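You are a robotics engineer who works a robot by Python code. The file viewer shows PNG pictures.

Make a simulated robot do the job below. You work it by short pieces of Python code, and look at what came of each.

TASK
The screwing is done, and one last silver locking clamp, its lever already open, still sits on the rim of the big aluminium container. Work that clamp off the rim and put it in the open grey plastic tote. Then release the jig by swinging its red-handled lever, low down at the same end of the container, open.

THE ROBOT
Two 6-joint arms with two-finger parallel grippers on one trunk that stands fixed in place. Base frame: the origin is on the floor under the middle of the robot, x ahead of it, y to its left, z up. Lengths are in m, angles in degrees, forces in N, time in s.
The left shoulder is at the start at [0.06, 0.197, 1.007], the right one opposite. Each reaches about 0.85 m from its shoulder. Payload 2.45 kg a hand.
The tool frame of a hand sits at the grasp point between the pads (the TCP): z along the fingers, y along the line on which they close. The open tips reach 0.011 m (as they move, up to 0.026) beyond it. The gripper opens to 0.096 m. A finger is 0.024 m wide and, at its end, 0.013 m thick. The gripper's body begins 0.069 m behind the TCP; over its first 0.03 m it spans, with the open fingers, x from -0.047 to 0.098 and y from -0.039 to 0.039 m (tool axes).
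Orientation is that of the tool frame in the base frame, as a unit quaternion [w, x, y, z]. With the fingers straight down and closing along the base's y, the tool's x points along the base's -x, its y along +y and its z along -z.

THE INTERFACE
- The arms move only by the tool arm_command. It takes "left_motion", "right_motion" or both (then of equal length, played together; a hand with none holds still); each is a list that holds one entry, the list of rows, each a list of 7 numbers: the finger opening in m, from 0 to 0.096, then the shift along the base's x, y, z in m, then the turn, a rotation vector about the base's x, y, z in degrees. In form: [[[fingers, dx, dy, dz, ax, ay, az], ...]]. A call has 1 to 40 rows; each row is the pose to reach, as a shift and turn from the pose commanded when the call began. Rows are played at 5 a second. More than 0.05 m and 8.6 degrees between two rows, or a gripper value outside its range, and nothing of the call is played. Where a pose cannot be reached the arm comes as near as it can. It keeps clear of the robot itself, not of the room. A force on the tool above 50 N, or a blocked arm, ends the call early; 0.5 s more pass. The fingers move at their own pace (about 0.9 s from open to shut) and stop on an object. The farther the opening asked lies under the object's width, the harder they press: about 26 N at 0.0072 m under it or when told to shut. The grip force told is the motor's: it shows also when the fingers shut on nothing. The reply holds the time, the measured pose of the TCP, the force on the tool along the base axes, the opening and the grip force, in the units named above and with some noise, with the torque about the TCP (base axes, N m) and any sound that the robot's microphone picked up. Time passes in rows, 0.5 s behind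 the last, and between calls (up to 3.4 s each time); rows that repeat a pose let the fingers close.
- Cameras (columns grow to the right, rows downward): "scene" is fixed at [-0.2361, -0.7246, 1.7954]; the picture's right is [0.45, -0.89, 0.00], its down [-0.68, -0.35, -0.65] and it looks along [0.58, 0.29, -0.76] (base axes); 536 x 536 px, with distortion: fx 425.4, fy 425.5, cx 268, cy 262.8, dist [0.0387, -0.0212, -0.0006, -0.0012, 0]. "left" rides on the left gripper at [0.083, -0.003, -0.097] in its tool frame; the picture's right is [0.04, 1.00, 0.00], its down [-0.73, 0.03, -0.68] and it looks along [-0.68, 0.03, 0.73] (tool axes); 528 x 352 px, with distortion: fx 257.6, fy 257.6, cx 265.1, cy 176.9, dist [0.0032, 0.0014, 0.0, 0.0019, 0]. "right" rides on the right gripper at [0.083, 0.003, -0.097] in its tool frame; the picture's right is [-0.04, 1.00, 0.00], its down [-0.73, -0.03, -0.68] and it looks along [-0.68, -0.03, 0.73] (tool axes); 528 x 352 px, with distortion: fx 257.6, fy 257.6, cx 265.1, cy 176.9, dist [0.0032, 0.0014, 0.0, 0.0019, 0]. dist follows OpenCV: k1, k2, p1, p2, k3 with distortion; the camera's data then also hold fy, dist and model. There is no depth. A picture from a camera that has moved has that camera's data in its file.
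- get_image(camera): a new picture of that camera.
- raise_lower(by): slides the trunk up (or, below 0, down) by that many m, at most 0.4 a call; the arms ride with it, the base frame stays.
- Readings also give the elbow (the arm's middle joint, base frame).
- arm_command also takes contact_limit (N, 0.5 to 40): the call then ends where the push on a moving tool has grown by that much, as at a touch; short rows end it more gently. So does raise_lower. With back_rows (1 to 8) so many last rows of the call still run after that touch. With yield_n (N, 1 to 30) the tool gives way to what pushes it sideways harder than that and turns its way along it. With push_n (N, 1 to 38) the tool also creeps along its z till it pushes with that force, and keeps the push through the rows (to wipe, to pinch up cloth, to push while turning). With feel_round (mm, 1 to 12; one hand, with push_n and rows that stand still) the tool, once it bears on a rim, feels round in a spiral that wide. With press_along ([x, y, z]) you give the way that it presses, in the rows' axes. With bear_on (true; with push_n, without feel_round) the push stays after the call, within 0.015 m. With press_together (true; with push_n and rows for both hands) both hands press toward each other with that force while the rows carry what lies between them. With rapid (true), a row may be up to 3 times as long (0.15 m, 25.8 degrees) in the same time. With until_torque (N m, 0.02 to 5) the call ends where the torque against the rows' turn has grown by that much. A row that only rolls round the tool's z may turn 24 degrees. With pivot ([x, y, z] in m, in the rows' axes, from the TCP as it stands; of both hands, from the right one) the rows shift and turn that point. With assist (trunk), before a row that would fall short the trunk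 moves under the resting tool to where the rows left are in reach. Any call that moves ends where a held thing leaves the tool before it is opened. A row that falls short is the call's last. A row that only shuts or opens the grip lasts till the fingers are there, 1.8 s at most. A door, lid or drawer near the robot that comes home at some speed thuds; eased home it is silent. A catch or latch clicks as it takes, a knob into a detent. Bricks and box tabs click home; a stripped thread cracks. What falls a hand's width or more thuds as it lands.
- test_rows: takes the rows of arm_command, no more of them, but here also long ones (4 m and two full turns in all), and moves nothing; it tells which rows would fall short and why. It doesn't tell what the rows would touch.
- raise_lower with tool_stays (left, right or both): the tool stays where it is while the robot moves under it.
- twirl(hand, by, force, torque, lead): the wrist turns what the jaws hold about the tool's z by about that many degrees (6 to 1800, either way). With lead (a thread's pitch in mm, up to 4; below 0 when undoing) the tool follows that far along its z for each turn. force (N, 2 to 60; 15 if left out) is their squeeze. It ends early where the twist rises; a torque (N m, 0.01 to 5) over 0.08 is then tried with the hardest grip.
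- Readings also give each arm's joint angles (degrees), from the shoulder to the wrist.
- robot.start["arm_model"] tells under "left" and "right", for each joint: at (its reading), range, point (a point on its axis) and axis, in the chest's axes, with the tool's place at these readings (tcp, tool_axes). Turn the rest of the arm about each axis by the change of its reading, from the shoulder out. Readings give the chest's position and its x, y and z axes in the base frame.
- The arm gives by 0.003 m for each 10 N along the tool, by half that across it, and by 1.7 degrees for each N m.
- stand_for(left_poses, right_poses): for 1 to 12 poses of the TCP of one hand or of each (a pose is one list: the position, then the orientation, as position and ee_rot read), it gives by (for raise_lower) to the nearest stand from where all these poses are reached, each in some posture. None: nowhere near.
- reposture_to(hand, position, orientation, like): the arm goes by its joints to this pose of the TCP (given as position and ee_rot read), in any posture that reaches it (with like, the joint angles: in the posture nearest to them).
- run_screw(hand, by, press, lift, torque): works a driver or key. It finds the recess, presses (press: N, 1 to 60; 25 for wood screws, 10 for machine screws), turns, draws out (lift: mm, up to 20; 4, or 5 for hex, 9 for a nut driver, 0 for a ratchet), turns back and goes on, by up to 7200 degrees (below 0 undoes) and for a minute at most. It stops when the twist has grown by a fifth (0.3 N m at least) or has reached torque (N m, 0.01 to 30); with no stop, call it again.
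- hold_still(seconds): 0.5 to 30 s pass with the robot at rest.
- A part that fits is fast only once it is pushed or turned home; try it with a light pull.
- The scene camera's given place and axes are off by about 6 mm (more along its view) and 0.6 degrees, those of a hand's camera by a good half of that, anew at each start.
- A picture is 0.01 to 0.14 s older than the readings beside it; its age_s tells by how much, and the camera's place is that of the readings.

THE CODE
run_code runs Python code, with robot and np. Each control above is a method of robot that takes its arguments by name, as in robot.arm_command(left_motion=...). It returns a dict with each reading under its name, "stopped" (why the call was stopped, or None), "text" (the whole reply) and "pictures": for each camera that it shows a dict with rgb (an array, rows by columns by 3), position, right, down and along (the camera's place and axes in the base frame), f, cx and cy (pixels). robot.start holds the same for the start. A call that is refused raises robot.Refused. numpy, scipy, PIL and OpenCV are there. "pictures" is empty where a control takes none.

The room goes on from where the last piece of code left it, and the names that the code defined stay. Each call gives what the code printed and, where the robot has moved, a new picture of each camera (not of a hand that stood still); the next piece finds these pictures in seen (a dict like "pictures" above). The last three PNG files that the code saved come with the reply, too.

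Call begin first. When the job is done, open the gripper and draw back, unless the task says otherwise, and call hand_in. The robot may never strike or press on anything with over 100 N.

Request:
begin()

```text
The code runs in /workdir/runs/start0.
clock: 0.0
left_position: [0.4146, 0.1973, 1.2446]
left_ee_rot: [0.001, 0.0, 1.0, 0.0]
left_force: [0.0, 0.7, 0.1]
left_torque: [-0.05, 0.02, 0.0]
left_gripper_width: 0.0959
left_gripper_force: 0.0
left_joint angles: [-24.1, 16.2, 0.0, 55.6, -20.2, 115.1, 16.6]
left_elbow: [0.1738, 0.2567, 1.3165]
right_position: [0.5249, -0.1984, 1.0802]
right_ee_rot: [0.0, 0.0, 1.0, 0.0]
right_force: [0.0, -0.4, 0.3]
right_torque: [0.02, 0.03, -0.05]
right_gripper_width: 0.0959
right_gripper_force: 0.0
right_joint angles: [-12.4, 27.7, 0.0, 69.7, -19.6, 87.3, 14.1]
right_elbow: [0.245, -0.2581, 1.2829]
trunk travel left (down, up): [-0.482, 0.108]
chest position: [0.0008, -0.0001, 1.0054]
chest axes: [[1.0, 0.0, -0.0006], [0.0, 1.0, 0.0], [0.0006, 0.0, 1.0]]
at 0 s; pictures: scene, right, left
```

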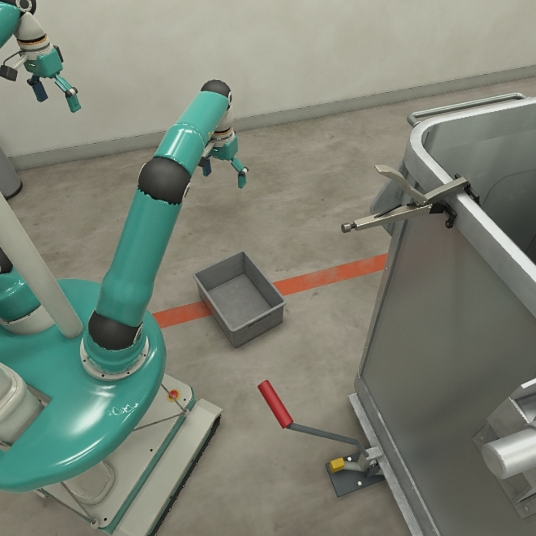

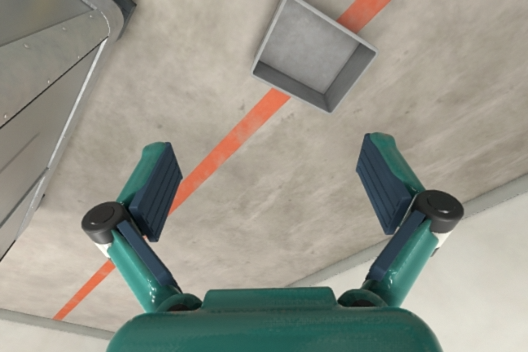

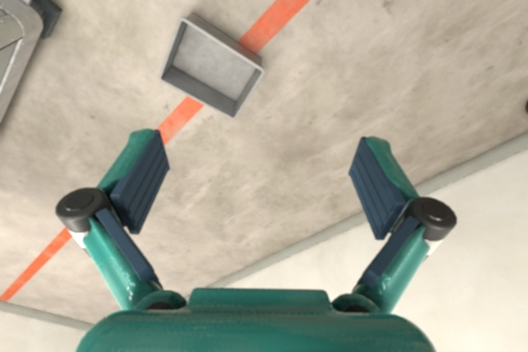

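```python
import numpy as np, cv2, json
from PIL import Image
s=robot.start
for k,v in s.items():
    if k not in('pictures',): print(k, v)
for c,p in s['pictures'].items():
    print(c,{k:v for k,v in p.items() if k!='rgb'})
im=s['pictures']['scene']['rgb']
def crop(im,x0,y0,x1,y1,sc,fn):
    a=Image.fromarray(im[y0:y1,x0:x1]).resize(((x1-x0)*sc,(y1-y0)*sc),Image.BICUBIC); a.save(fn)
crop(im,320,120,520,280,5,'a.png')
crop(im,230,360,430,520,5,'b.png')
crop(im,0,0,536,536,2,'c.png')
```

```text
stopped None
text clock: 0.0
left_position: [0.4146, 0.1973, 1.2446]
left_ee_rot: [0.001, 0.0, 1.0, 0.0]
left_force: [0.0, 0.7, 0.1]
left_torque: [-0.05, 0.02, 0.0]
left_gripper_width: 0.0959
left_gripper_force: 0.0
left_joint angles: [-24.1, 16.2, 0.0, 55.6, -20.2, 115.1, 16.6]
left_elbow: [0.1738, 0.2567, 1.3165]
right_position: [0.5249, -0.1984, 1.0802]
right_ee_rot: [0.0, 0.0, 1.0, 0.0]
right_force: [0.0, -0.4, 0.3]
right_torque: [0.02, 0.03, -0.05]
right_gripper_width: 0.0959
right_gripper_force: 0.0
right_joint angles: [-12.4, 27.7, 0.0, 69.7, -19.6, 87.3, 14.1]
right_elbow: [0.245, -0.2581, 1.2829]
trunk travel left (down, up): [-0.482, 0.108]
chest position: [0.0008, -0.0001, 1.0054]
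chest axes: [[1.0, 0.0, -0.0006], [0.0, 1.0, 0.0], [0.0006, 0.0, 1.0]]
clock 0.0
left_position [0.4146, 0.1973, 1.2446]
left_ee_rot [0.001, 0.0, 1.0, 0.0]
left_force [0.0, 0.7, 0.1]
left_torque [-0.05, 0.02, 0.0]
left_gripper_width 0.0959
left_gripper_force 0.0
left_joint angles [-24.1, 16.2, 0.0, 55.6, -20.2, 115.1, 16.6]
left_elbow [0.1738, 0.2567, 1.3165]
right_position [0.5249, -0.1984, 1.0802]
right_ee_rot [0.0, 0.0, 1.0, 0.0]
right_force [0.0, -0.4, 0.3]
right_torque [0.02, 0.03, -0.05]
right_gripper_width 0.0959
right_gripper_force 0.0
right_joint angles [-12.4, 27.7, 0.0, 69.7, -19.6, 87.3, 14.1]
right_elbow [0.245, -0.2581, 1.2829]
trunk travel left (down, up) [-0.482, 0.108]
chest position [0.0008, -0.0001, 1.0054]
chest axes [[1.0, 0.0, -0.0006], [0.0, 1.0, 0.0], [0.0006, 0.0, 1.0]]
arm_model {'left': {'at': [-24.1, 16.23, 0.0, 55.64, -20.21, 115.13, 16.55], 'range': [[-129.0, 129.0], [-84.0, 118.0], [0.0, 0.0], [2.0, 147.0], [-164.0, 164.0], [-115.0, 115.0], [-172.0, 172.0]], 'point': [[0.0595, 0.143, -0.147], [0.0594, 0.1972, 0.0015], [0.085, 0.2195, 0.0961], [0.1758, 0.2551, 0.3121], [0.2448, 0.2473, 0.3811], [0.413, 0.1974, 0.4637], [0.4131, 0.1973, 0.3937]], 'axis': [[-0.0005, 0.3429, 0.9394], [0.4085, 0.8575, -0.3128], [0.0, 0.0, 0.0], [0.4085, 0.8575, -0.3128], [-0.8673, 0.2577, -0.4259], [0.285, 0.9585, -0.0003], [-0.0011, 0.0007, 1.0]], 'slides': [False, False, False, False, False, False, False], 'tcp': [0.4133, 0.1972, 0.2421], 'tool_axes': [[-1.0, 0.0001, -0.0011], [0.0001, 1.0, -0.0007], [0.0011, -0.0007, -1.0]]}, 'right': {'at': [-12.38, 27.67, 0.0, 69.67, -19.57, 87.3, 14.11], 'range': [[-129.0, 129.0], [-84.0, 118.0], [0.0, 0.0], [2.0, 147.0], [-164.0, 164.0], [-115.0, 115.0], [-172.0, 172.0]], 'point': [[0.0595, -0.143, -0.147], [0.0594, -0.1972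, 0.0015], [0.1049, -0.2183, 0.0885], [0.2418, -0.2556, 0.2784], [0.3346, -0.2445, 0.3076], [0.5225, -0.1973, 0.2986], [0.5225, -0.1973, 0.2286]], 'axis': [[0.0005, 0.3429, -0.9394], [-0.2146, 0.9175, 0.3348], [0.0, 0.0, 0.0], [-0.2146, 0.9175, 0.3348], [0.9688, 0.2435, -0.0465], [-0.2438, 0.9698, 0.0003], [0.0005, 0.0004, -1.0]], 'slides': [False, False, False, False, False, False, False], 'tcp': [0.5226, -0.1972, 0.077], 'tool_axes': [[-1.0, 0.0, -0.0005], [0.0, 1.0, 0.0004], [0.0005, 0.0004, -1.0]]}}
scene {'position': array([-0.2361, -0.7246,  1.7954]), 'right': array([ 0.4548, -0.8906,  0.    ]), 'down': array([-0.6794, -0.347 , -0.6466]), 'along': array([ 0.5758,  0.2941, -0.7628]), 'f': 425.4, 'cx': 268.0, 'cy': 262.8, 'fy': 425.5, 'dist': array([ 0.0387, -0.0212, -0.0006, -0.0012,  0.    ]), 'model': 'radial', 'age_s': 0.084}
right {'position': array([ 0.4408, -0.1943,  1.1774]), 'right': array([ 0.0408,  0.9992, -0.0012]), 'down': array([ 0.7343, -0.0291,  0.6782]), 'along': array([ 0.6776, -0.0286, -0.7349]), 'f': 257.6, 'cx': 265.1, 'cy': 176.9, 'fy': 257.6, 'dist': array([0.0032, 0.0014, 0.    , 0.0019, 0.    ]), 'model': 'radial', 'age_s': 0.085}
left {'position': array([0.3312, 0.1953, 1.3431]), 'right': array([-0.0406,  0.9992, -0.0019]), 'down': array([0.7349, 0.031 , 0.6775]), 'along': array([ 0.677 ,  0.0261, -0.7355]), 'f': 257.6, 'cx': 265.1, 'cy': 176.9, 'fy': 257.6, 'dist': array([0.0032, 0.0014, 0.    , 0.0019, 0.    ]), 'model': 'radial', 'age_s': 0.083}
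at 0 s; pictures: a.png, b.png, c.png
```

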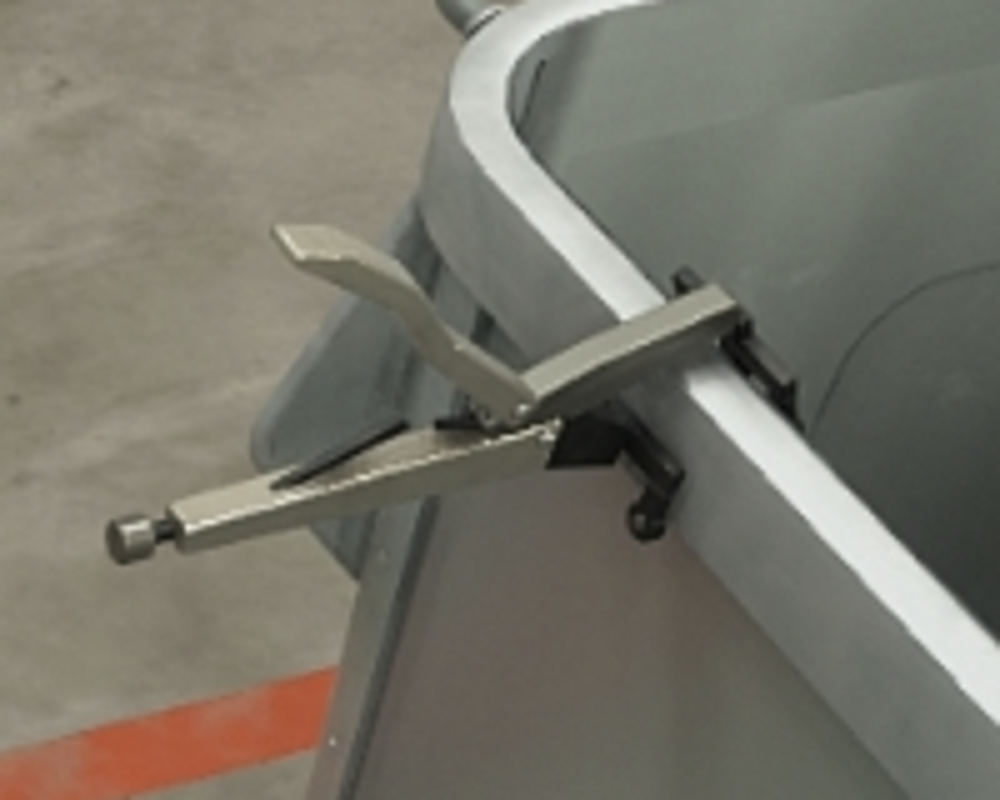

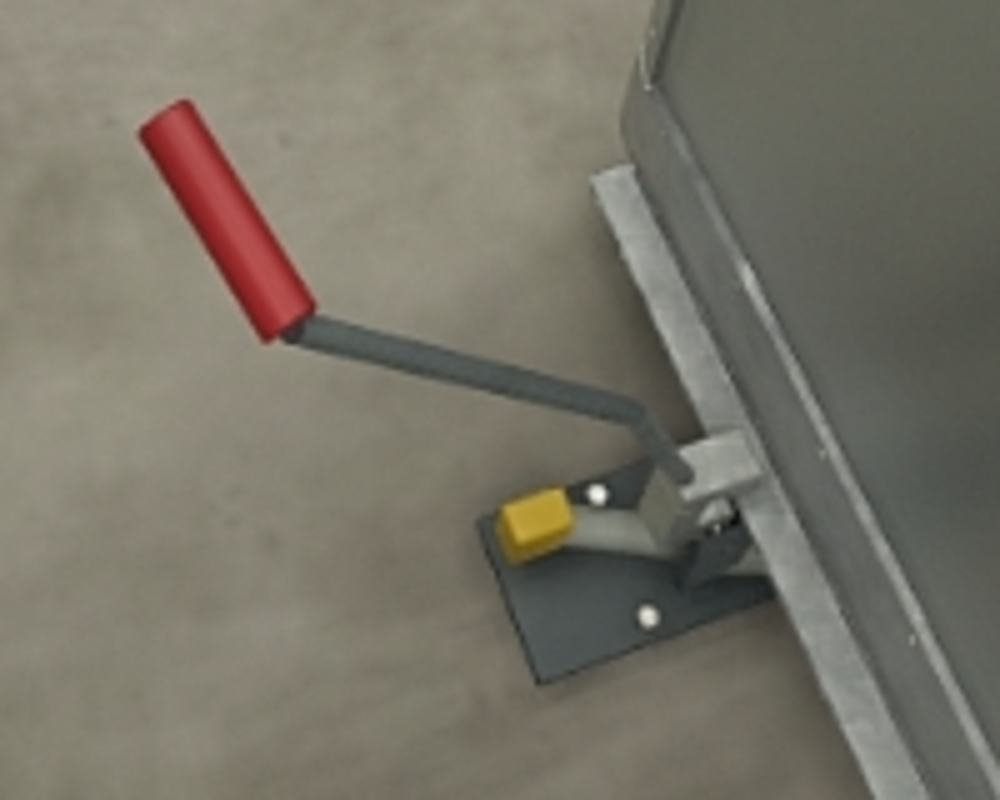

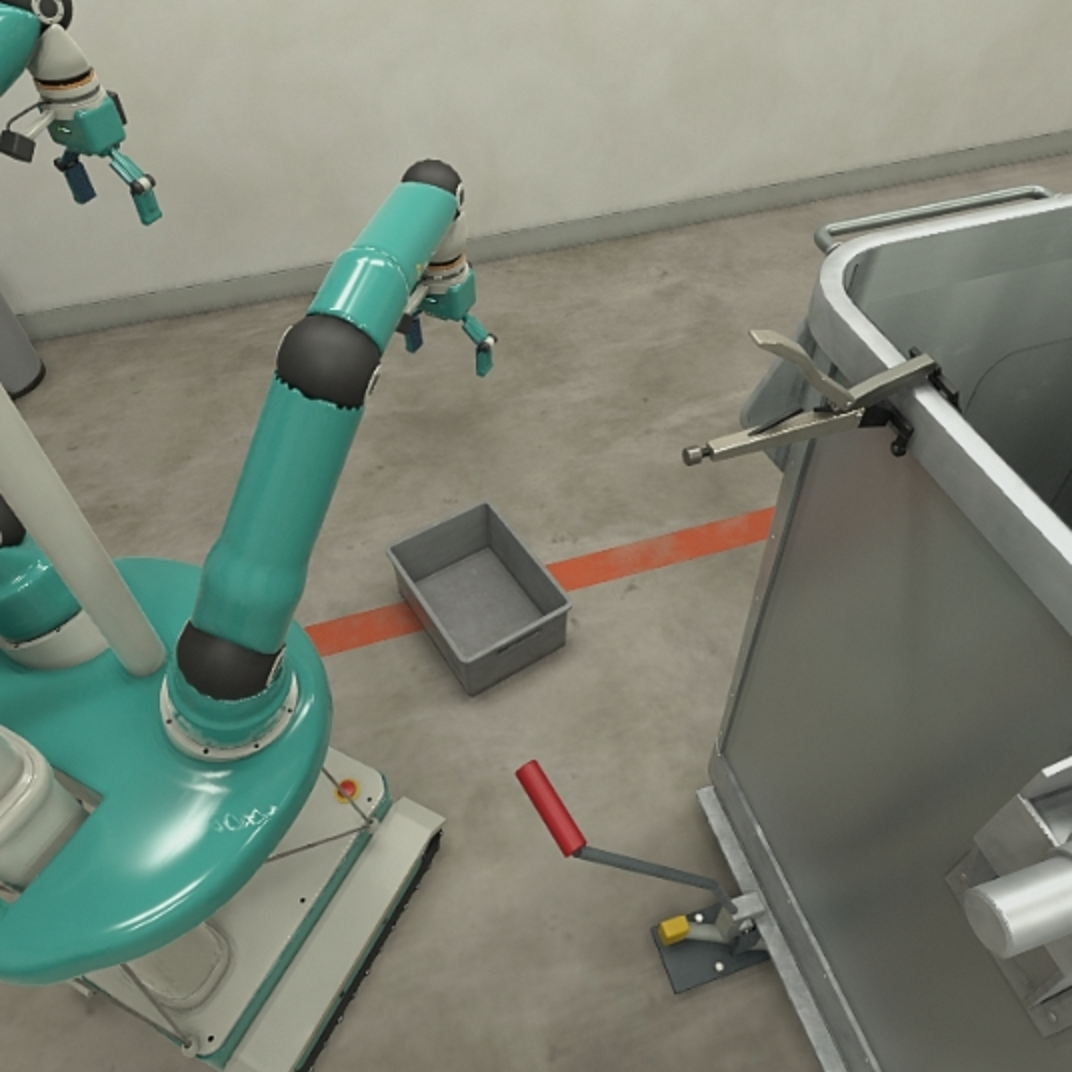

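```python
from scipy.spatial.transform import Rotation as Rot
np.set_printoptions(precision=4,suppress=True)
def camK(p): return np.array([[p['f'],0,p['cx']],[0,p.get('fy',p['f']),p['cy']],[0,0,1.]])
def ray(p,u,v):
    xy=cv2.undistortPoints(np.array([[[u,v]]],float),camK(p),np.array(p['dist'],float))[0,0]
    d=np.array(p['along'])+xy[0]*np.array(p['right'])+xy[1]*np.array(p['down'])
    return np.array(p['position']),d/np.linalg.norm(d)
def onz(p,u,v,z):
    o,d=ray(p,u,v); return o+d*(z-o[2])/d[2]
def proj(p,X):
    X=np.atleast_2d(X).astype(float)
    R=np.array([p['right'],p['down'],p['along']]); Xc=(X-np.array(p['position']))@R.T
    uv,_=cv2.projectPoints(Xc,np.zeros(3),np.zeros(3),camK(p),np.array(p['dist'],float)); return uv[:,0,:]
def tri(*obs):
    A=np.zeros((3,3));b=np.zeros(3);rs=[]
    for p,u,v in obs:
        o,d=ray(p,u,v);M=np.eye(3)-np.outer(d,d);A+=M;b+=M@o;rs.append((o,M))
    X=np.linalg.solve(A,b); return X,np.array([np.linalg.norm(M@(X-o)) for o,M in rs])
S0=s['pictures']['scene'];R0=s['pictures']['right'];L0=s['pictures']['left']
print('tote rim corners')
# tote corners: scene (194,274),(243,252),(285,302),(232,331)
for n,a in dict(A=(194,274),B=(243,252),C=(285,302),D=(232,331)).items():
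    print(n,[onz(S0,*a,z) for z in (0.1,0.15,0.2)])
for a in [(252,73),(331,112),(377,53)]: print('R',a,[onz(R0,*a,z) for z in (0.1,0.15,0.2)])
for a in [(161,78),(235,116),(263,66),(185,15)]: print('L',a,[onz(L0,*a,z) for z in (0.1,0.15,0.2)])
print('floor', onz(S0,236,347,0),onz(S0,283,322,0))
print('plate',onz(S0,326,464,0),onz(S0,338,496,0),onz(S0,384,479,0))
print('angle',onz(S0,349,396,0.05),onz(S0,411,536,0.05))
for z in (0.9,1.0,1.1,1.2): print(z,onz(S0,345,228,z),onz(S0,465,181,z),onz(S0,420,125,z),onz(S0,535,265,z))
for z in (0.2,0.3,0.4,0.5,0.6): print(z,onz(S0,263,383,z),onz(S0,288,425,z))
```

```text
tote rim corners
A [array([0.8052, 0.2312, 0.1   ]), array([0.7745, 0.203 , 0.15  ]), array([0.7438, 0.1748, 0.2   ])]
B [array([1.0503, 0.0823, 0.1   ]), array([1.0123, 0.0585, 0.15  ]), array([0.9744, 0.0347, 0.2   ])]
C [array([ 0.8594, -0.2576,  0.1   ]), array([ 0.8271, -0.2713,  0.15  ]), array([ 0.7948, -0.2851,  0.2   ])]
D [array([ 0.6027, -0.1105,  0.1   ]), array([ 0.5779, -0.1286,  0.15  ]), array([ 0.5532, -0.1467,  0.2   ])]
R (252, 73) [array([ 0.8463, -0.2669,  0.1   ]), array([ 0.8274, -0.2636,  0.15  ]), array([ 0.8086, -0.2602,  0.2   ])]
R (331, 112) [array([1.0394, 0.0837, 0.1   ]), array([1.0116, 0.0708, 0.15  ]), array([0.9838, 0.0579, 0.2   ])]
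R (377, 53) [array([0.7894, 0.2295, 0.1   ]), array([0.7733, 0.2099, 0.15  ]), array([0.7571, 0.1902, 0.2   ])]
L (161, 78) [array([ 0.8449, -0.2924,  0.1   ]), array([ 0.8243, -0.2728,  0.15  ]), array([ 0.8036, -0.2532,  0.2   ])]
L (235, 116) [array([1.0364, 0.0591, 0.1   ]), array([1.008 , 0.0645, 0.15  ]), array([0.9796, 0.07  , 0.2   ])]
L (263, 66) [array([0.7684, 0.2005, 0.1   ]), array([0.7508, 0.2003, 0.15  ]), array([0.7332, 0.2001, 0.2   ])]
L (185, 15) [array([ 0.5756, -0.1312,  0.1   ]), array([ 0.5657, -0.1181,  0.15  ]), array([ 0.5559, -0.1049,  0.2   ])]
floor [ 0.5853 -0.1352  0.    ] [ 0.8111 -0.2731  0.    ]
plate [ 0.3    -0.7072  0.    ] [ 0.2168 -0.789   0.    ] [ 0.3522 -0.9253  0.    ]
angle [ 0.5787 -0.6942  0.05  ] [ 0.2045 -1.0552  0.05  ]
0.9 [ 0.6638 -0.5211  0.9   ] [ 1.0444 -0.7938  0.9   ] [ 1.3056 -0.5803  0.9   ] [ 0.7629 -1.0301  0.9   ]
1.0 [ 0.5633 -0.5438  1.    ] [ 0.9014 -0.786   1.    ] [ 1.1334 -0.5964  1.    ] [ 0.6513 -0.996   1.    ]
1.1 [ 0.4628 -0.5665  1.1   ] [ 0.7584 -0.7783  1.1   ] [ 0.9612 -0.6125  1.1   ] [ 0.5398 -0.9619  1.1   ]
1.2 [ 0.3623 -0.5893  1.2   ] [ 0.6154 -0.7706  1.2   ] [ 0.7891 -0.6286  1.2   ] [ 0.4282 -0.9278  1.2   ]
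0.2 [ 0.4038 -0.3757  0.2   ] [ 0.3008 -0.5338  0.2   ]
0.3 [ 0.3637 -0.3976  0.3   ] [ 0.2672 -0.5458  0.3   ]
0.4 [ 0.3236 -0.4194  0.4   ] [ 0.2335 -0.5577  0.4   ]
0.5 [ 0.2835 -0.4413  0.5   ] [ 0.1999 -0.5697  0.5   ]
0.6 [ 0.2434 -0.4632  0.6   ] [ 0.1662 -0.5816  0.6   ]
at 0 s; pictures: none, as the robot has not moved
```

```python
def q2R(q): return Rot.from_quat([q[1],q[2],q[3],q[0]]).as_matrix()
def R2q(R):
    q=Rot.from_matrix(R).as_quat(); return [float(q[3]),float(q[0]),float(q[1]),float(q[2])]
state=dict(s)
def upd(r):
    global state
    for k,v in r.items():
        if k not in('pictures',): state[k]=v
    return r
def pose(h): return np.array(state[h+'_position'],float),q2R(state[h+'_ee_rot'])
grip={'left':0.096,'right':0.096}
def mkrows(h,pos=None,R=None,g=None,step=0.03,astep=6,hold=0,n=None):
    p0,R0_=pose(h)
    if pos is None: pos=p0
    if R is None: R=R0_
    if g is None: g=grip[h]
    d=np.array(pos,float)-p0; rv=np.degrees(Rot.from_matrix(R@R0_.T).as_rotvec())
    if n is None: n=int(max(1,np.ceil(np.linalg.norm(d)/step),np.ceil(np.linalg.norm(rv)/astep)))
    rows=[[float(g)]+[float(x) for x in d*(i+1)/n]+[float(x) for x in rv*(i+1)/n] for i in range(n)]
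    rows+= [rows[-1]]*hold
    return rows
def show(r,h='right'):
    print('t',r.get('clock'),'stopped',r['stopped'])
    for k in('position','ee_rot','force','torque','gripper_width','gripper_force','joint angles','elbow'):
        print('  ',k,r.get(h+'_'+k))
    t=r['text']
    for l in t.split('\n'):
        if not l.startswith(('left_','right_','clock','chest axes')): print('  >',l)
def go(h,pos=None,R=None,g=None,step=0.03,astep=6,hold=0,n=None,quiet=False,**kw):
    rows=mkrows(h,pos,R,g,step,astep,hold,n)
    assert len(rows)<=40,len(rows)
    r=robot.arm_command(**{h+'_motion':[rows]},**kw); upd(r)
    if g is not None: grip[h]=g
    if not quiet: show(r,h)
    return r
def test(h,pos=None,R=None,**kw):
    rows=mkrows(h,pos,R,**kw)
    r=robot.test_rows(**{h+'_motion':[rows]}); print(r['text']); return r
def toolR(z,x):
    z=np.array(z,float);z/=np.linalg.norm(z);x=np.array(x,float);x=x-z*(x@z);x/=np.linalg.norm(x)
    return np.column_stack([x,np.cross(z,x),z])
CAMP=np.array([0.083,0.003,-0.097]);CAMA=np.array([-0.68,-0.03,0.73])
def Rz(a): return Rot.from_euler('z',a,degrees=True).as_matrix()
def Rax(ax,a): ax=np.array(ax,float);return Rot.from_rotvec(ax/np.linalg.norm(ax)*np.radians(a)).as_matrix()
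Rdown=np.diag([-1.,1,-1])
Rv=Rz(-80)@Rdown
test('right',[0.50,-0.30,1.38],Rv)
print(robot.stand_for(right_poses=[[0.50,-0.30,1.38]+R2q(Rv)])['text'])
```

```text
right hand would fall short: row 6, 7, 8, 9, 10, 11, 12, 13, 14 (row 6: joint 5 at its end (1 is at the shoulder); short by 0.012 m and 3.0 degrees; no clear posture reaches the last pose from here; with assist the robot looks for a place from which the rows are in reach)
by: None
at 0 s; pictures: scene
```

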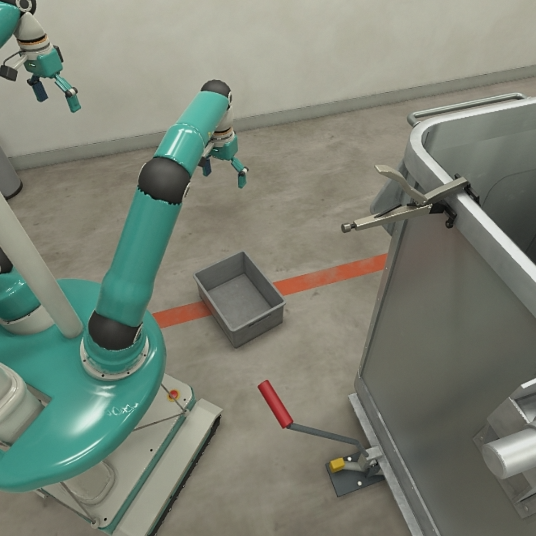

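```python
from scipy.optimize import least_squares
AM=s['arm_model']
def fk(h,q,chz=None,pts=False):
    m=AM[h]; ch=np.array(state['chest position'],float)
    if chz is not None: ch=np.array([ch[0],ch[1],chz])
    R=np.eye(3);t=np.zeros(3);P=[]
    for i in range(7):
        pt=np.array(m['point'][i]);P.append(R@pt+t+ch)
        if i==2: continue
        ax=np.array(m['axis'][i]);Ri=Rax(ax,q[i]-m['at'][i])
        t=R@(pt-Ri@pt)+t;R=R@Ri
    p=R@np.array(m['tcp'])+t+ch; Rt=R@np.array(m['tool_axes']).T
    return (p,Rt,np.array(P)) if pts else (p,Rt)
IDX=[0,1,3,4,5,6]
def ik(h,pos,R,q0=None,chz=None):
    m=AM[h];rg=np.array(m['range'])[IDX]
    if q0 is None:q0=state[h+'_joint angles']
    x0=np.clip(np.array(q0,float)[IDX],rg[:,0]+.01,rg[:,1]-.01)
    def f(x):
        q=np.zeros(7);q[IDX]=x;p,Rt=fk(h,q,chz)
        return np.r_[(p-pos)*100,Rot.from_matrix(Rt@R.T).as_rotvec()*30]
    r=least_squares(f,x0,bounds=(rg[:,0],rg[:,1]),max_nfev=60)
    q=np.zeros(7);q[IDX]=r.x;return q,np.linalg.norm(r.fun)
def ikall(h,pos,R,chz=None,N=14):
    rg=np.array(AM[h]['range']);rng=np.random.default_rng(0);out=[]
    for i in range(N):
        q0=rng.uniform(rg[:,0],rg[:,1]) if i else None
        q,e=ik(h,np.array(pos,float),R,q0,chz)
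        if e<0.05 and not any(np.abs(q-o).max()<2 for o in out): out.append(q)
    return out
print(fk('right',state['right_joint angles']))
for pos,yaw,tilt in [([0.5,-0.3,1.2],-80,25),([0.5,-0.3,1.25],-80,30),([0.35,-0.35,1.25],-60,30),([0.65,-0.35,1.2],-100,30)]:
    R=Rz(yaw)@Rax([0,1,0],-tilt)@Rdown
    print(pos,yaw,tilt,R[:,2],R@CAMA,np.round(ik('right',np.array(pos),R)[0]),ik('right',np.array(pos),R)[1])
```

```text
(array([ 0.5233, -0.1971,  1.0821]), array([[-1.    , -0.0009, -0.0002],
       [-0.0009,  1.    , -0.0003],
       [ 0.0002, -0.0003, -1.    ]]))
[0.5, -0.3, 1.2] -80 25 [ 0.0734 -0.4162 -0.9063] [ 0.131  -0.916  -0.3742] [-16.  23.   0.  57. -46. 104.  86.] 1.648118686558073e-10
[0.5, -0.3, 1.25] -80 30 [ 0.0868 -0.4924 -0.866 ] [ 0.1361 -0.9446 -0.2922] [-20.  29.   0.  42. -54. 113.  78.] 2.8155254691811992e-14
[0.35, -0.35, 1.25] -60 30 [ 0.25  -0.433 -0.866] [ 0.451  -0.8411 -0.2922] [-22.  -9.   0.  88. -49. 100.  70.] 7.760896356116008e-12
[0.65, -0.35, 1.2] -100 30 [-0.0868 -0.4924 -0.866 ] [-0.1952 -0.9342 -0.2922] [-10.  52.   0.  13. -57. 109.  84.] 8.160167441035325
at 0 s; pictures: none, as the robot has not moved
```

```python
R=Rz(-80)@Rax([0,1,0],-25)@Rdown
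test('right',[0.5,-0.29,1.23],R)
r=go('right',[0.5,-0.29,1.23],R)
```

```text
every row is in reach
t 3.3 stopped None
   position [0.4993, -0.2876, 1.228]
   ee_rot [0.165, 0.628, 0.748, -0.137]
   force [-0.2, 0.2, -0.2]
   torque [0.05, -0.02, 0.01]
   gripper_width 0.0959
   gripper_force 0.1
   joint angles [-19.1, 27.2, 0.0, 45.8, -47.2, 111.1, 82.0]
   elbow [0.2313, -0.2367, 1.2926]
  > right joints allow a turn about the tool's z of: [90.0, -250.0]
  > trunk travel left (down, up): [-0.482, 0.108]
  > chest position: [0.0006, -0.0002, 1.0054]
at 3 s; pictures: scene, right
```

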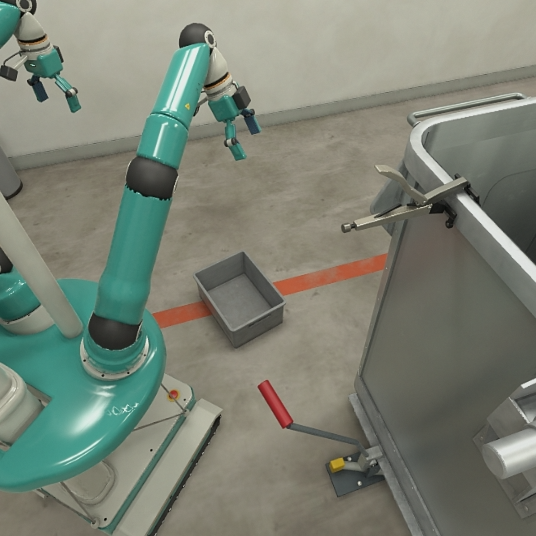

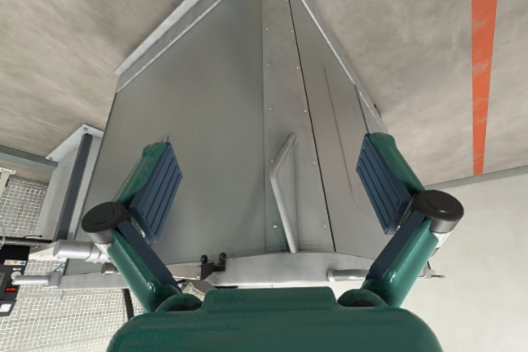

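```python
V1=seen['right'];print({k:v for k,v in V1.items() if k!='rgb'})
crop(V1['rgb'],80,220,280,320,6,'a.png')
print(tri((S0,449.2,224),(V1,204,259)),tri((S0,449.2,224),(V1,222,257)))
print(tri((S0,345.5,228),(V1,107,269)))
print(tri((S0,349,396),(V1,114,73)))
```

```text
{'position': array([ 0.4827, -0.1738,  1.2819]), 'right': array([0.9901, 0.1393, 0.0177]), 'down': array([ 0.0369, -0.3804,  0.924 ]), 'along': array([ 0.1355, -0.9143, -0.3819]), 'f': 257.6, 'cx': 265.1, 'cy': 176.9, 'fy': 257.6, 'dist': array([0.0032, 0.0014, 0.    , 0.0019, 0.    ]), 'model': 'radial', 'age_s': 0.106}
(array([ 0.4329, -0.7666,  1.2299]), array([0.0016, 0.0016])) (array([ 0.4641, -0.7689,  1.2175]), array([0.0123, 0.0123]))
(array([ 0.3073, -0.6034,  1.2573]), array([0.0016, 0.0016]))
(array([ 0.2093, -0.6988,  0.8174]), array([0.0134, 0.0134]))
at 3 s; pictures: a.png
```

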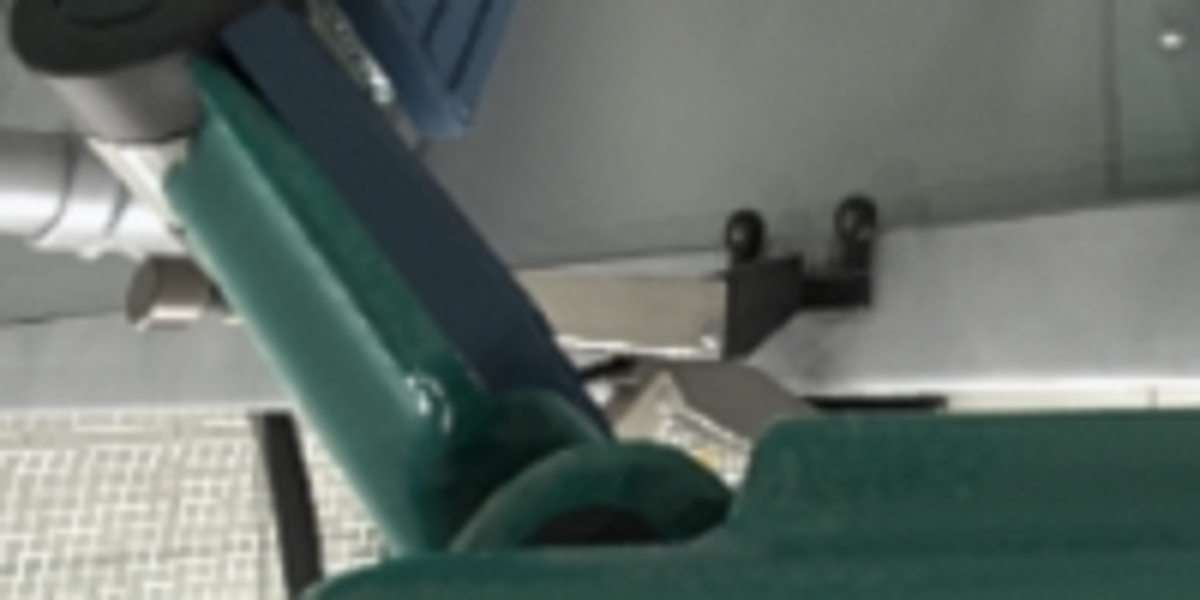

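```python
for n,a in dict(o1=(410,140),o2=(415,127),o3=(420,158),o4=(443,183),o5=(459,196),o6=(520,262),i1=(422,140),i2=(452,178),i3=(520,250)).items():
    print(n,onz(S0,*a,1.29),onz(S0,*a,1.30))
print('lever tip',onz(S0,376,166,1.33),onz(S0,376,166,1.36))
# corner handle apex
print(tri((S0,372,210),(V1,274,174)))
def campose(c,tgt,upside=True):
    # camera at c looks at tgt; upside: camera under the tool
    a=np.array(tgt,float)-np.array(c,float);a/=np.linalg.norm(a)
    dn=np.array([0,0,1.]) if upside else np.array([0,0,-1.])
    dn=dn-a*(a@dn);dn/=np.linalg.norm(dn);rt=np.cross(dn,a)
    Cw=np.column_stack([rt,dn,a])
    Ct=np.column_stack([[-0.04,1,0],[-0.73,-0.03,-0.68],[-0.68,-0.03,0.73]]);U,_,Vt=np.linalg.svd(Ct);Ct=U@Vt
    R=Cw@Ct.T;return np.array(c)-R@CAMP,R
for c,t in [((0.50,-0.40,1.30),(0.42,-0.72,1.28)),((0.56,-0.42,1.28),(0.42,-0.72,1.28)),((0.36,-0.36,1.36),(0.42,-0.72,1.28))]:
    p,R=campose(c,t)
    for chz in (1.005,1.11):
        q,e=ik('right',p,R,chz=chz);print(p,chz,np.round(q),round(e,2))
```

```text
o1 [ 0.5705 -0.6389  1.29  ] [ 0.5546 -0.6406  1.3   ]
o2 [ 0.6219 -0.6357  1.29  ] [ 0.6049 -0.6374  1.3   ]
o3 [ 0.5194 -0.6724  1.29  ] [ 0.5045 -0.6734  1.3   ]
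o4 [ 0.4629 -0.729   1.29  ] [ 0.4491 -0.7289  1.3   ]
o5 [ 0.4392 -0.7622  1.29  ] [ 0.4258 -0.7615  1.3   ]
o6 [ 0.3239 -0.8761  1.29  ] [ 0.3128 -0.8731  1.3   ]
i1 [ 0.5814 -0.6607  1.29  ] [ 0.5652 -0.6619  1.3   ]
i2 [ 0.4849 -0.7406  1.29  ] [ 0.4706 -0.7403  1.3   ]
i3 [ 0.3504 -0.8732  1.29  ] [ 0.3388 -0.8702  1.3   ]
lever tip [ 0.4018 -0.6133  1.33  ] [ 0.3607 -0.6205  1.36  ]
(array([ 0.5606, -0.6018,  1.094 ]), array([0.0033, 0.0033]))
[ 0.4697 -0.5234  1.2869] 1.005 [  2.  37.   0.  13. -74. 111.  59.] 2.34
[ 0.4697 -0.5234  1.2869] 1.11 [  7.  26.   0.  53. -64.  99.  85.] 0.0
[ 0.5065 -0.5358  1.2747] 1.005 [  3.  42.   0.  13. -79. 111.  68.] 5.56
[ 0.5065 -0.5358  1.2747] 1.11 [  8.  49.   0.  13. -73. 110.  75.] 0.72
[ 0.3808 -0.4817  1.3275] 1.005 [ -4.  11.   0.  40. -60. 110.  50.] 0.0
[ 0.3808 -0.4817  1.3275] 1.11 [  3.  -1.   0.  79. -53.  89.  69.] 0.0
at 3 s; pictures: none, as the robot has not moved
```

```python
r=upd(robot.raise_lower(by=0.10));show(r)
p,R=campose((0.51,-0.39,1.30),(0.42,-0.72,1.28));print(p)
test('right',p,R)
r=go('right',p,R)
```

```text
t 5.0 stopped None
   position [0.4992, -0.2878, 1.3295]
   ee_rot [0.164, 0.628, 0.748, -0.138]
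   force [-0.3, 0.9, -0.5]
   torque [0.0, 0.0, -0.02]
   gripper_width 0.0959
   gripper_force 0.1
   joint angles [-19.1, 27.2, 0.0, 45.8, -47.2, 111.2, 82.0]
   elbow [0.237, -0.2397, 1.3918]
  > trunk travel left (down, up): [-0.582, 0.008]
  > chest position: [0.0007, -0.0007, 1.1046]
[ 0.477  -0.5127  1.2872]
every row is in reach
t 7.9 stopped None
   position [0.4761, -0.5134, 1.2875]
   ee_rot [0.22, 0.726, 0.578, -0.301]
   force [0.1, 0.2, -0.5]
   torque [-0.02, 0.03, -0.01]
   gripper_width 0.0959
   gripper_force 0.1
   joint angles [4.9, 28.0, 0.0, 48.7, -65.1, 101.9, 84.5]
   elbow [0.2501, -0.3057, 1.3628]
  > right joints allow a turn about the tool's z of: [80.0, -250.0]
  > trunk travel left (down, up): [-0.582, 0.008]
  > chest position: [0.0005, -0.0007, 1.1046]
at 8 s; pictures: scene, right, left
```

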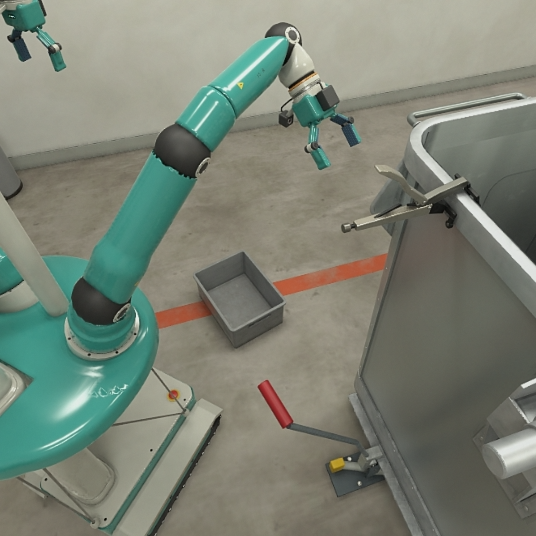

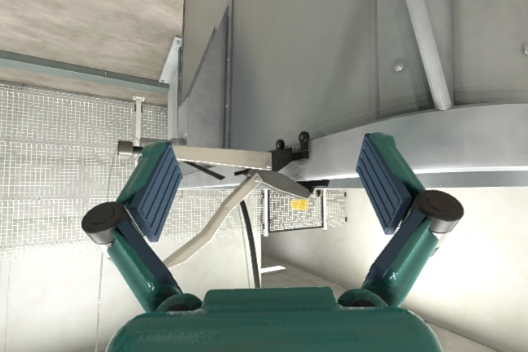

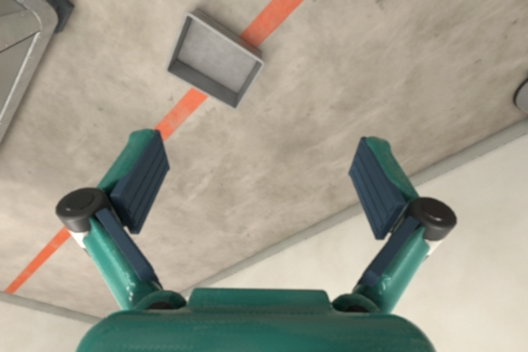

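```python
V2=seen['right']
def cropr(im,x0,y0,x1,y1,sc,fn,rot=True,grid=10):
    a=cv2.resize(im[y0:y1,x0:x1],None,fx=sc,fy=sc,interpolation=cv2.INTER_CUBIC)
    a=np.ascontiguousarray(a)
    if rot: a=np.ascontiguousarray(a[::-1,::-1])
    H,W=a.shape[:2]
    for x in range((x0//grid+1)*grid,x1,grid):
        X=int((x-x0+0.5)*sc); X=W-X if rot else X
        cv2.line(a,(X,0),(X,8),(255,0,0),1)
        if x%(2*grid)==0: cv2.putText(a,str(x),(X-12,20),0,0.4,(255,0,0),1)
    for y in range((y0//grid+1)*grid,y1,grid):
        Y=int((y-y0+0.5)*sc); Y=H-Y if rot else Y
        cv2.line(a,(0,Y),(8,Y),(255,0,0),1)
        if y%(2*grid)==0: cv2.putText(a,str(y),(10,Y+4),0,0.4,(255,0,0),1)
    Image.fromarray(a).save(fn)
cropr(V2['rgb'],110,110,350,280,5,'a.png')
cropr(V2['rgb'],230,120,340,210,10,'b.png')
cropr(S0['rgb'],400,160,490,240,12,'c.png',rot=False)
```

```text
at 8 s; pictures: a.png, b.png, c.png
```

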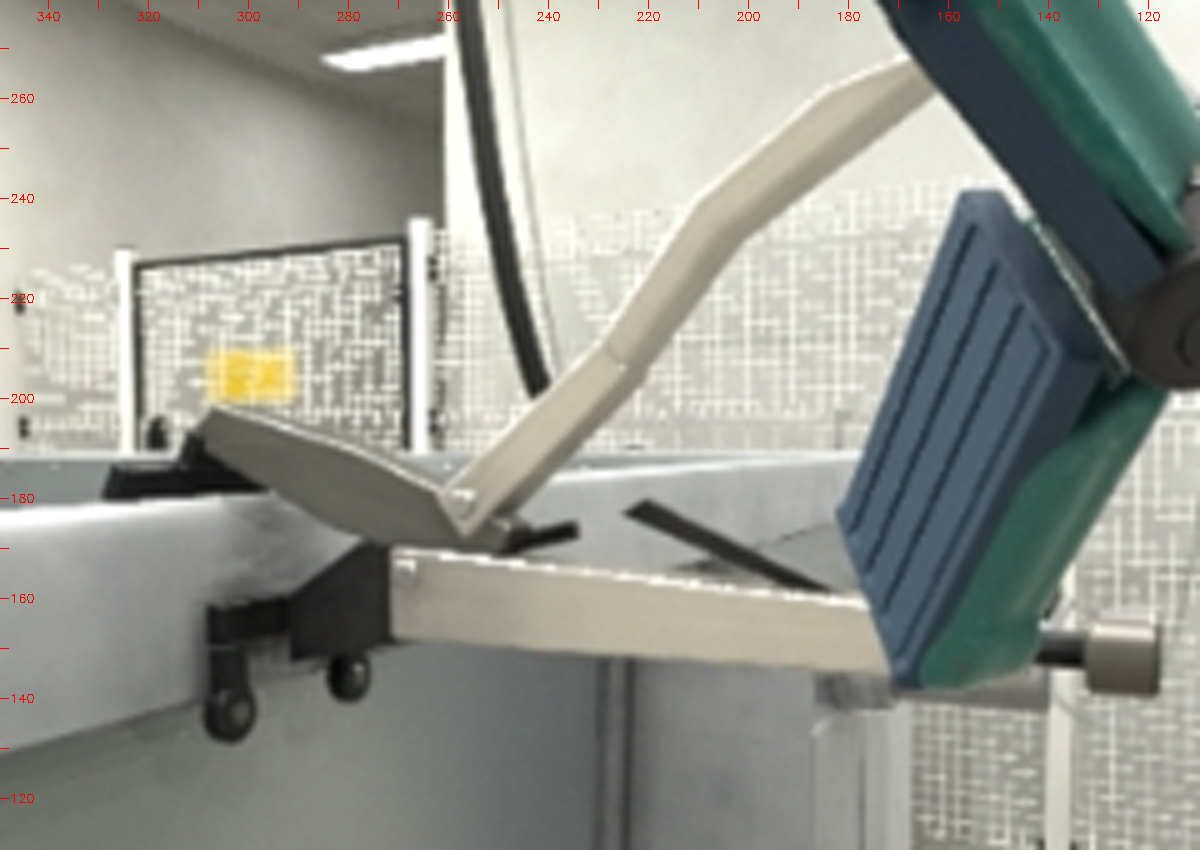

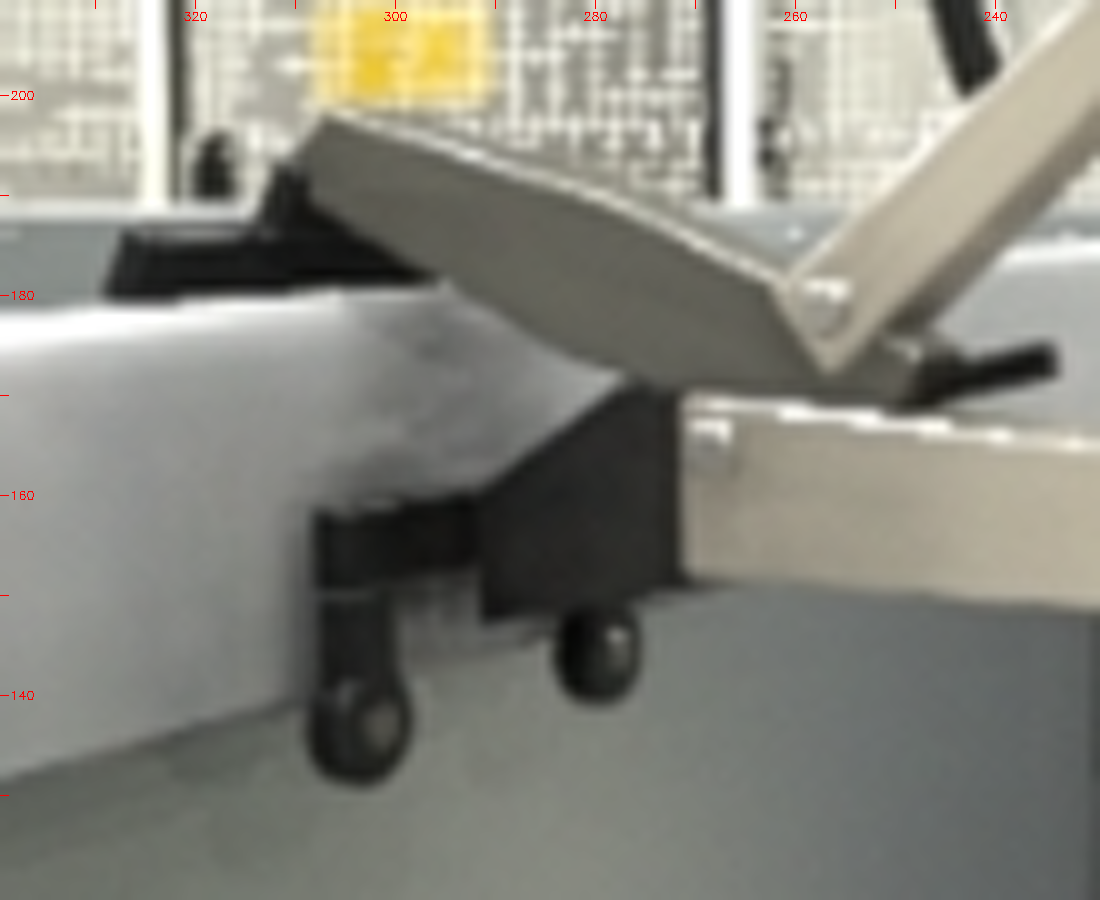

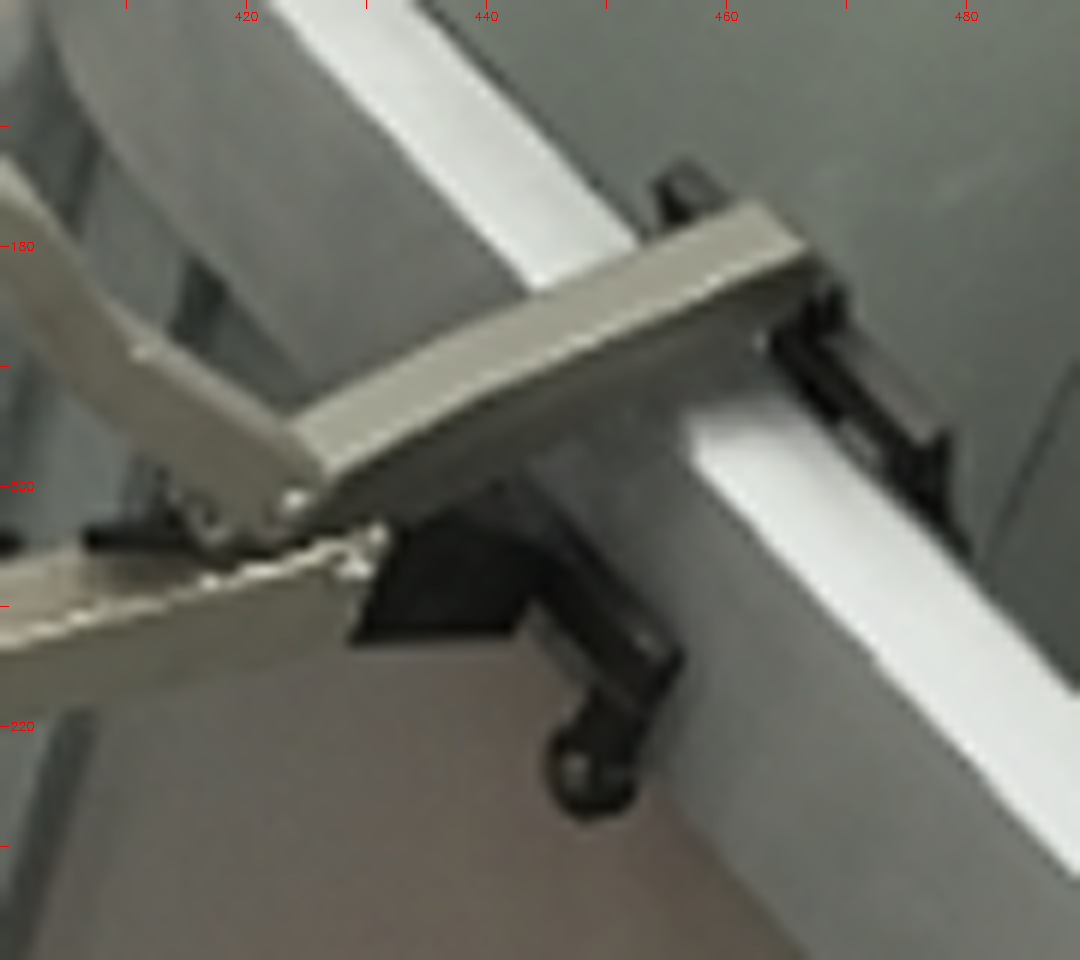

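```python
print('ball far',tri((S0,448.7,223.7),(V2,279.6,144),(V1,203.5,258.7)))
print('ball near',tri((V2,303.6,137),(V1,222.3,256)))
print('knob',tri((S0,345.8,227.8),(V2,125,148),(V1,108,268.5)))
print('jaw tip top',tri((S0,462.3,176.4),(V2,307,197.8)))
print('inner bar near end',tri((S0,456.3,173.3),(V2,327,186.3)))
print('rivet',tri((S0,428.7,206),(V2,268.5,165.5)))
print('lever rivet',tri((S0,424,201.5),(V2,257,179.5)))
print('lever kink',tri((S0,411,188.5),(V2,226,209)))
cropr(S0['rgb'],335,155,435,240,11,'c.png',rot=False)
```

```text
ball far (array([ 0.4316, -0.7649,  1.229 ]), array([0.0004, 0.0024, 0.0021]))
ball near (array([ 0.4734, -0.7039,  1.2313]), array([0.0004, 0.0004]))
knob (array([ 0.3079, -0.6019,  1.256 ]), array([0.0013, 0.003 , 0.0029]))
jaw tip top (array([ 0.4715, -0.7554,  1.3077]), array([0.0005, 0.0005]))
inner bar near end (array([ 0.4993, -0.7447,  1.2918]), array([0.0004, 0.0004]))
rivet (array([ 0.4236, -0.7207,  1.263 ]), array([0.0009, 0.0009]))
lever rivet (array([ 0.4101, -0.7107,  1.2815]), array([0.0017, 0.0017]))
lever kink (array([ 0.3804, -0.6835,  1.3206]), array([0.0008, 0.0008]))
at 8 s; pictures: c.png
```

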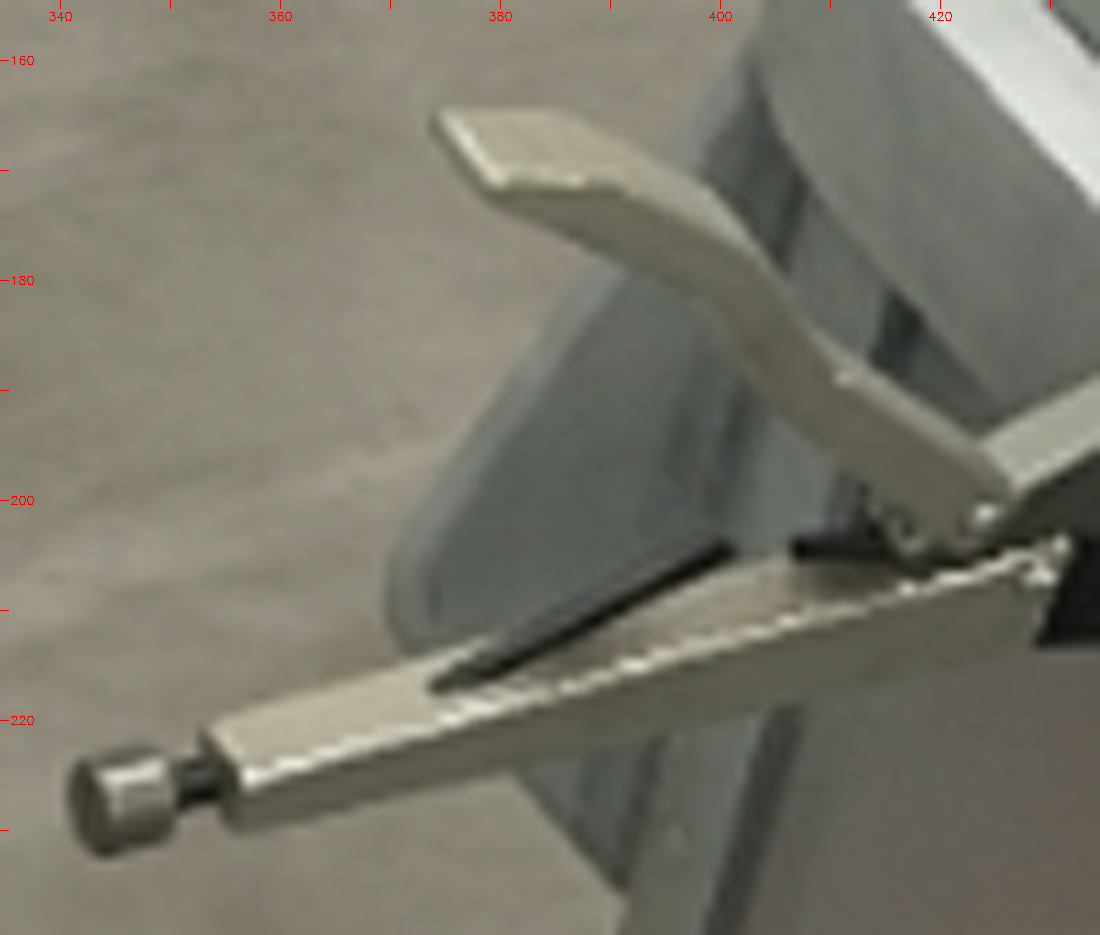

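```python
nn=np.array([-0.72,0.694,0]);nn/=np.linalg.norm(nn);tt=np.array([nn[1],-nn[0],0]);zz=np.array([0,0,1.])
O=np.array([0.455,-0.742,1.29])
print(nn,tt)
def loc(X): X=np.array(X)-O; return np.array([X@nn,X@tt,X@zz]).T
def W(sn,st,sz): return O+sn*nn+st*tt+sz*zz
Ct=np.column_stack([[-0.04,1,0],[-0.73,-0.03,-0.68],[-0.68,-0.03,0.73]]);U,_,Vt=np.linalg.svd(Ct);Ct=U@Vt
def campose2(c,tgt,roll,off=0):
    a=np.array(tgt,float)-np.array(c,float);a/=np.linalg.norm(a)
    dn=np.array([0,0,-1.]);dn=dn-a*(a@dn);dn/=np.linalg.norm(dn);dn=Rax(a,roll)@dn;rt=np.cross(dn,a)
    Cw=np.column_stack([rt,dn,a]);Cw=Rax(rt,-off)@Cw
    R=Cw@Ct.T;return np.array(c)-R@CAMP,R
hp=[]
for y in(-0.065,-0.045,0.045,0.065):
    for z in(0.015,-0.03,-0.06):
        for x in(-.012,.012):hp.append([x,y,z])
for x in(-0.047,0.025,0.098,0.115):
    for y in(-.04,.04):
        for z in(-0.069,-0.12):hp.append([x,y,z])
hp=np.array(hp)
tg=W(-0.02,0,-0.02)
res=[]
for sn in(-0.04,-0.01,0.02):
  for st,sz in((0.15,0.10),(0.12,0.16),(0.0,0.22),(-0.15,0.10),(-0.12,0.16)):
    for roll in range(-180,180,30):
      for off in(0,20):
        p,R=campose2(W(sn,st,sz),tg,roll,off)
        wc=p-0.2216*R[:,2]
        if np.linalg.norm(wc-np.array([0.06,-0.197,1.107]))>0.605: continue
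        P=loc(p+hp@R.T)
        q,e=ik('right',p,R)
        if e<0.1: res.append((sn,st,sz,roll,off,np.round(P[:,2].min(),3),np.round(q)))
for x in res: print(x)
```

```text
[-0.72   0.694  0.   ] [0.694 0.72  0.   ]
at 8 s; pictures: none, as the robot has not moved
```

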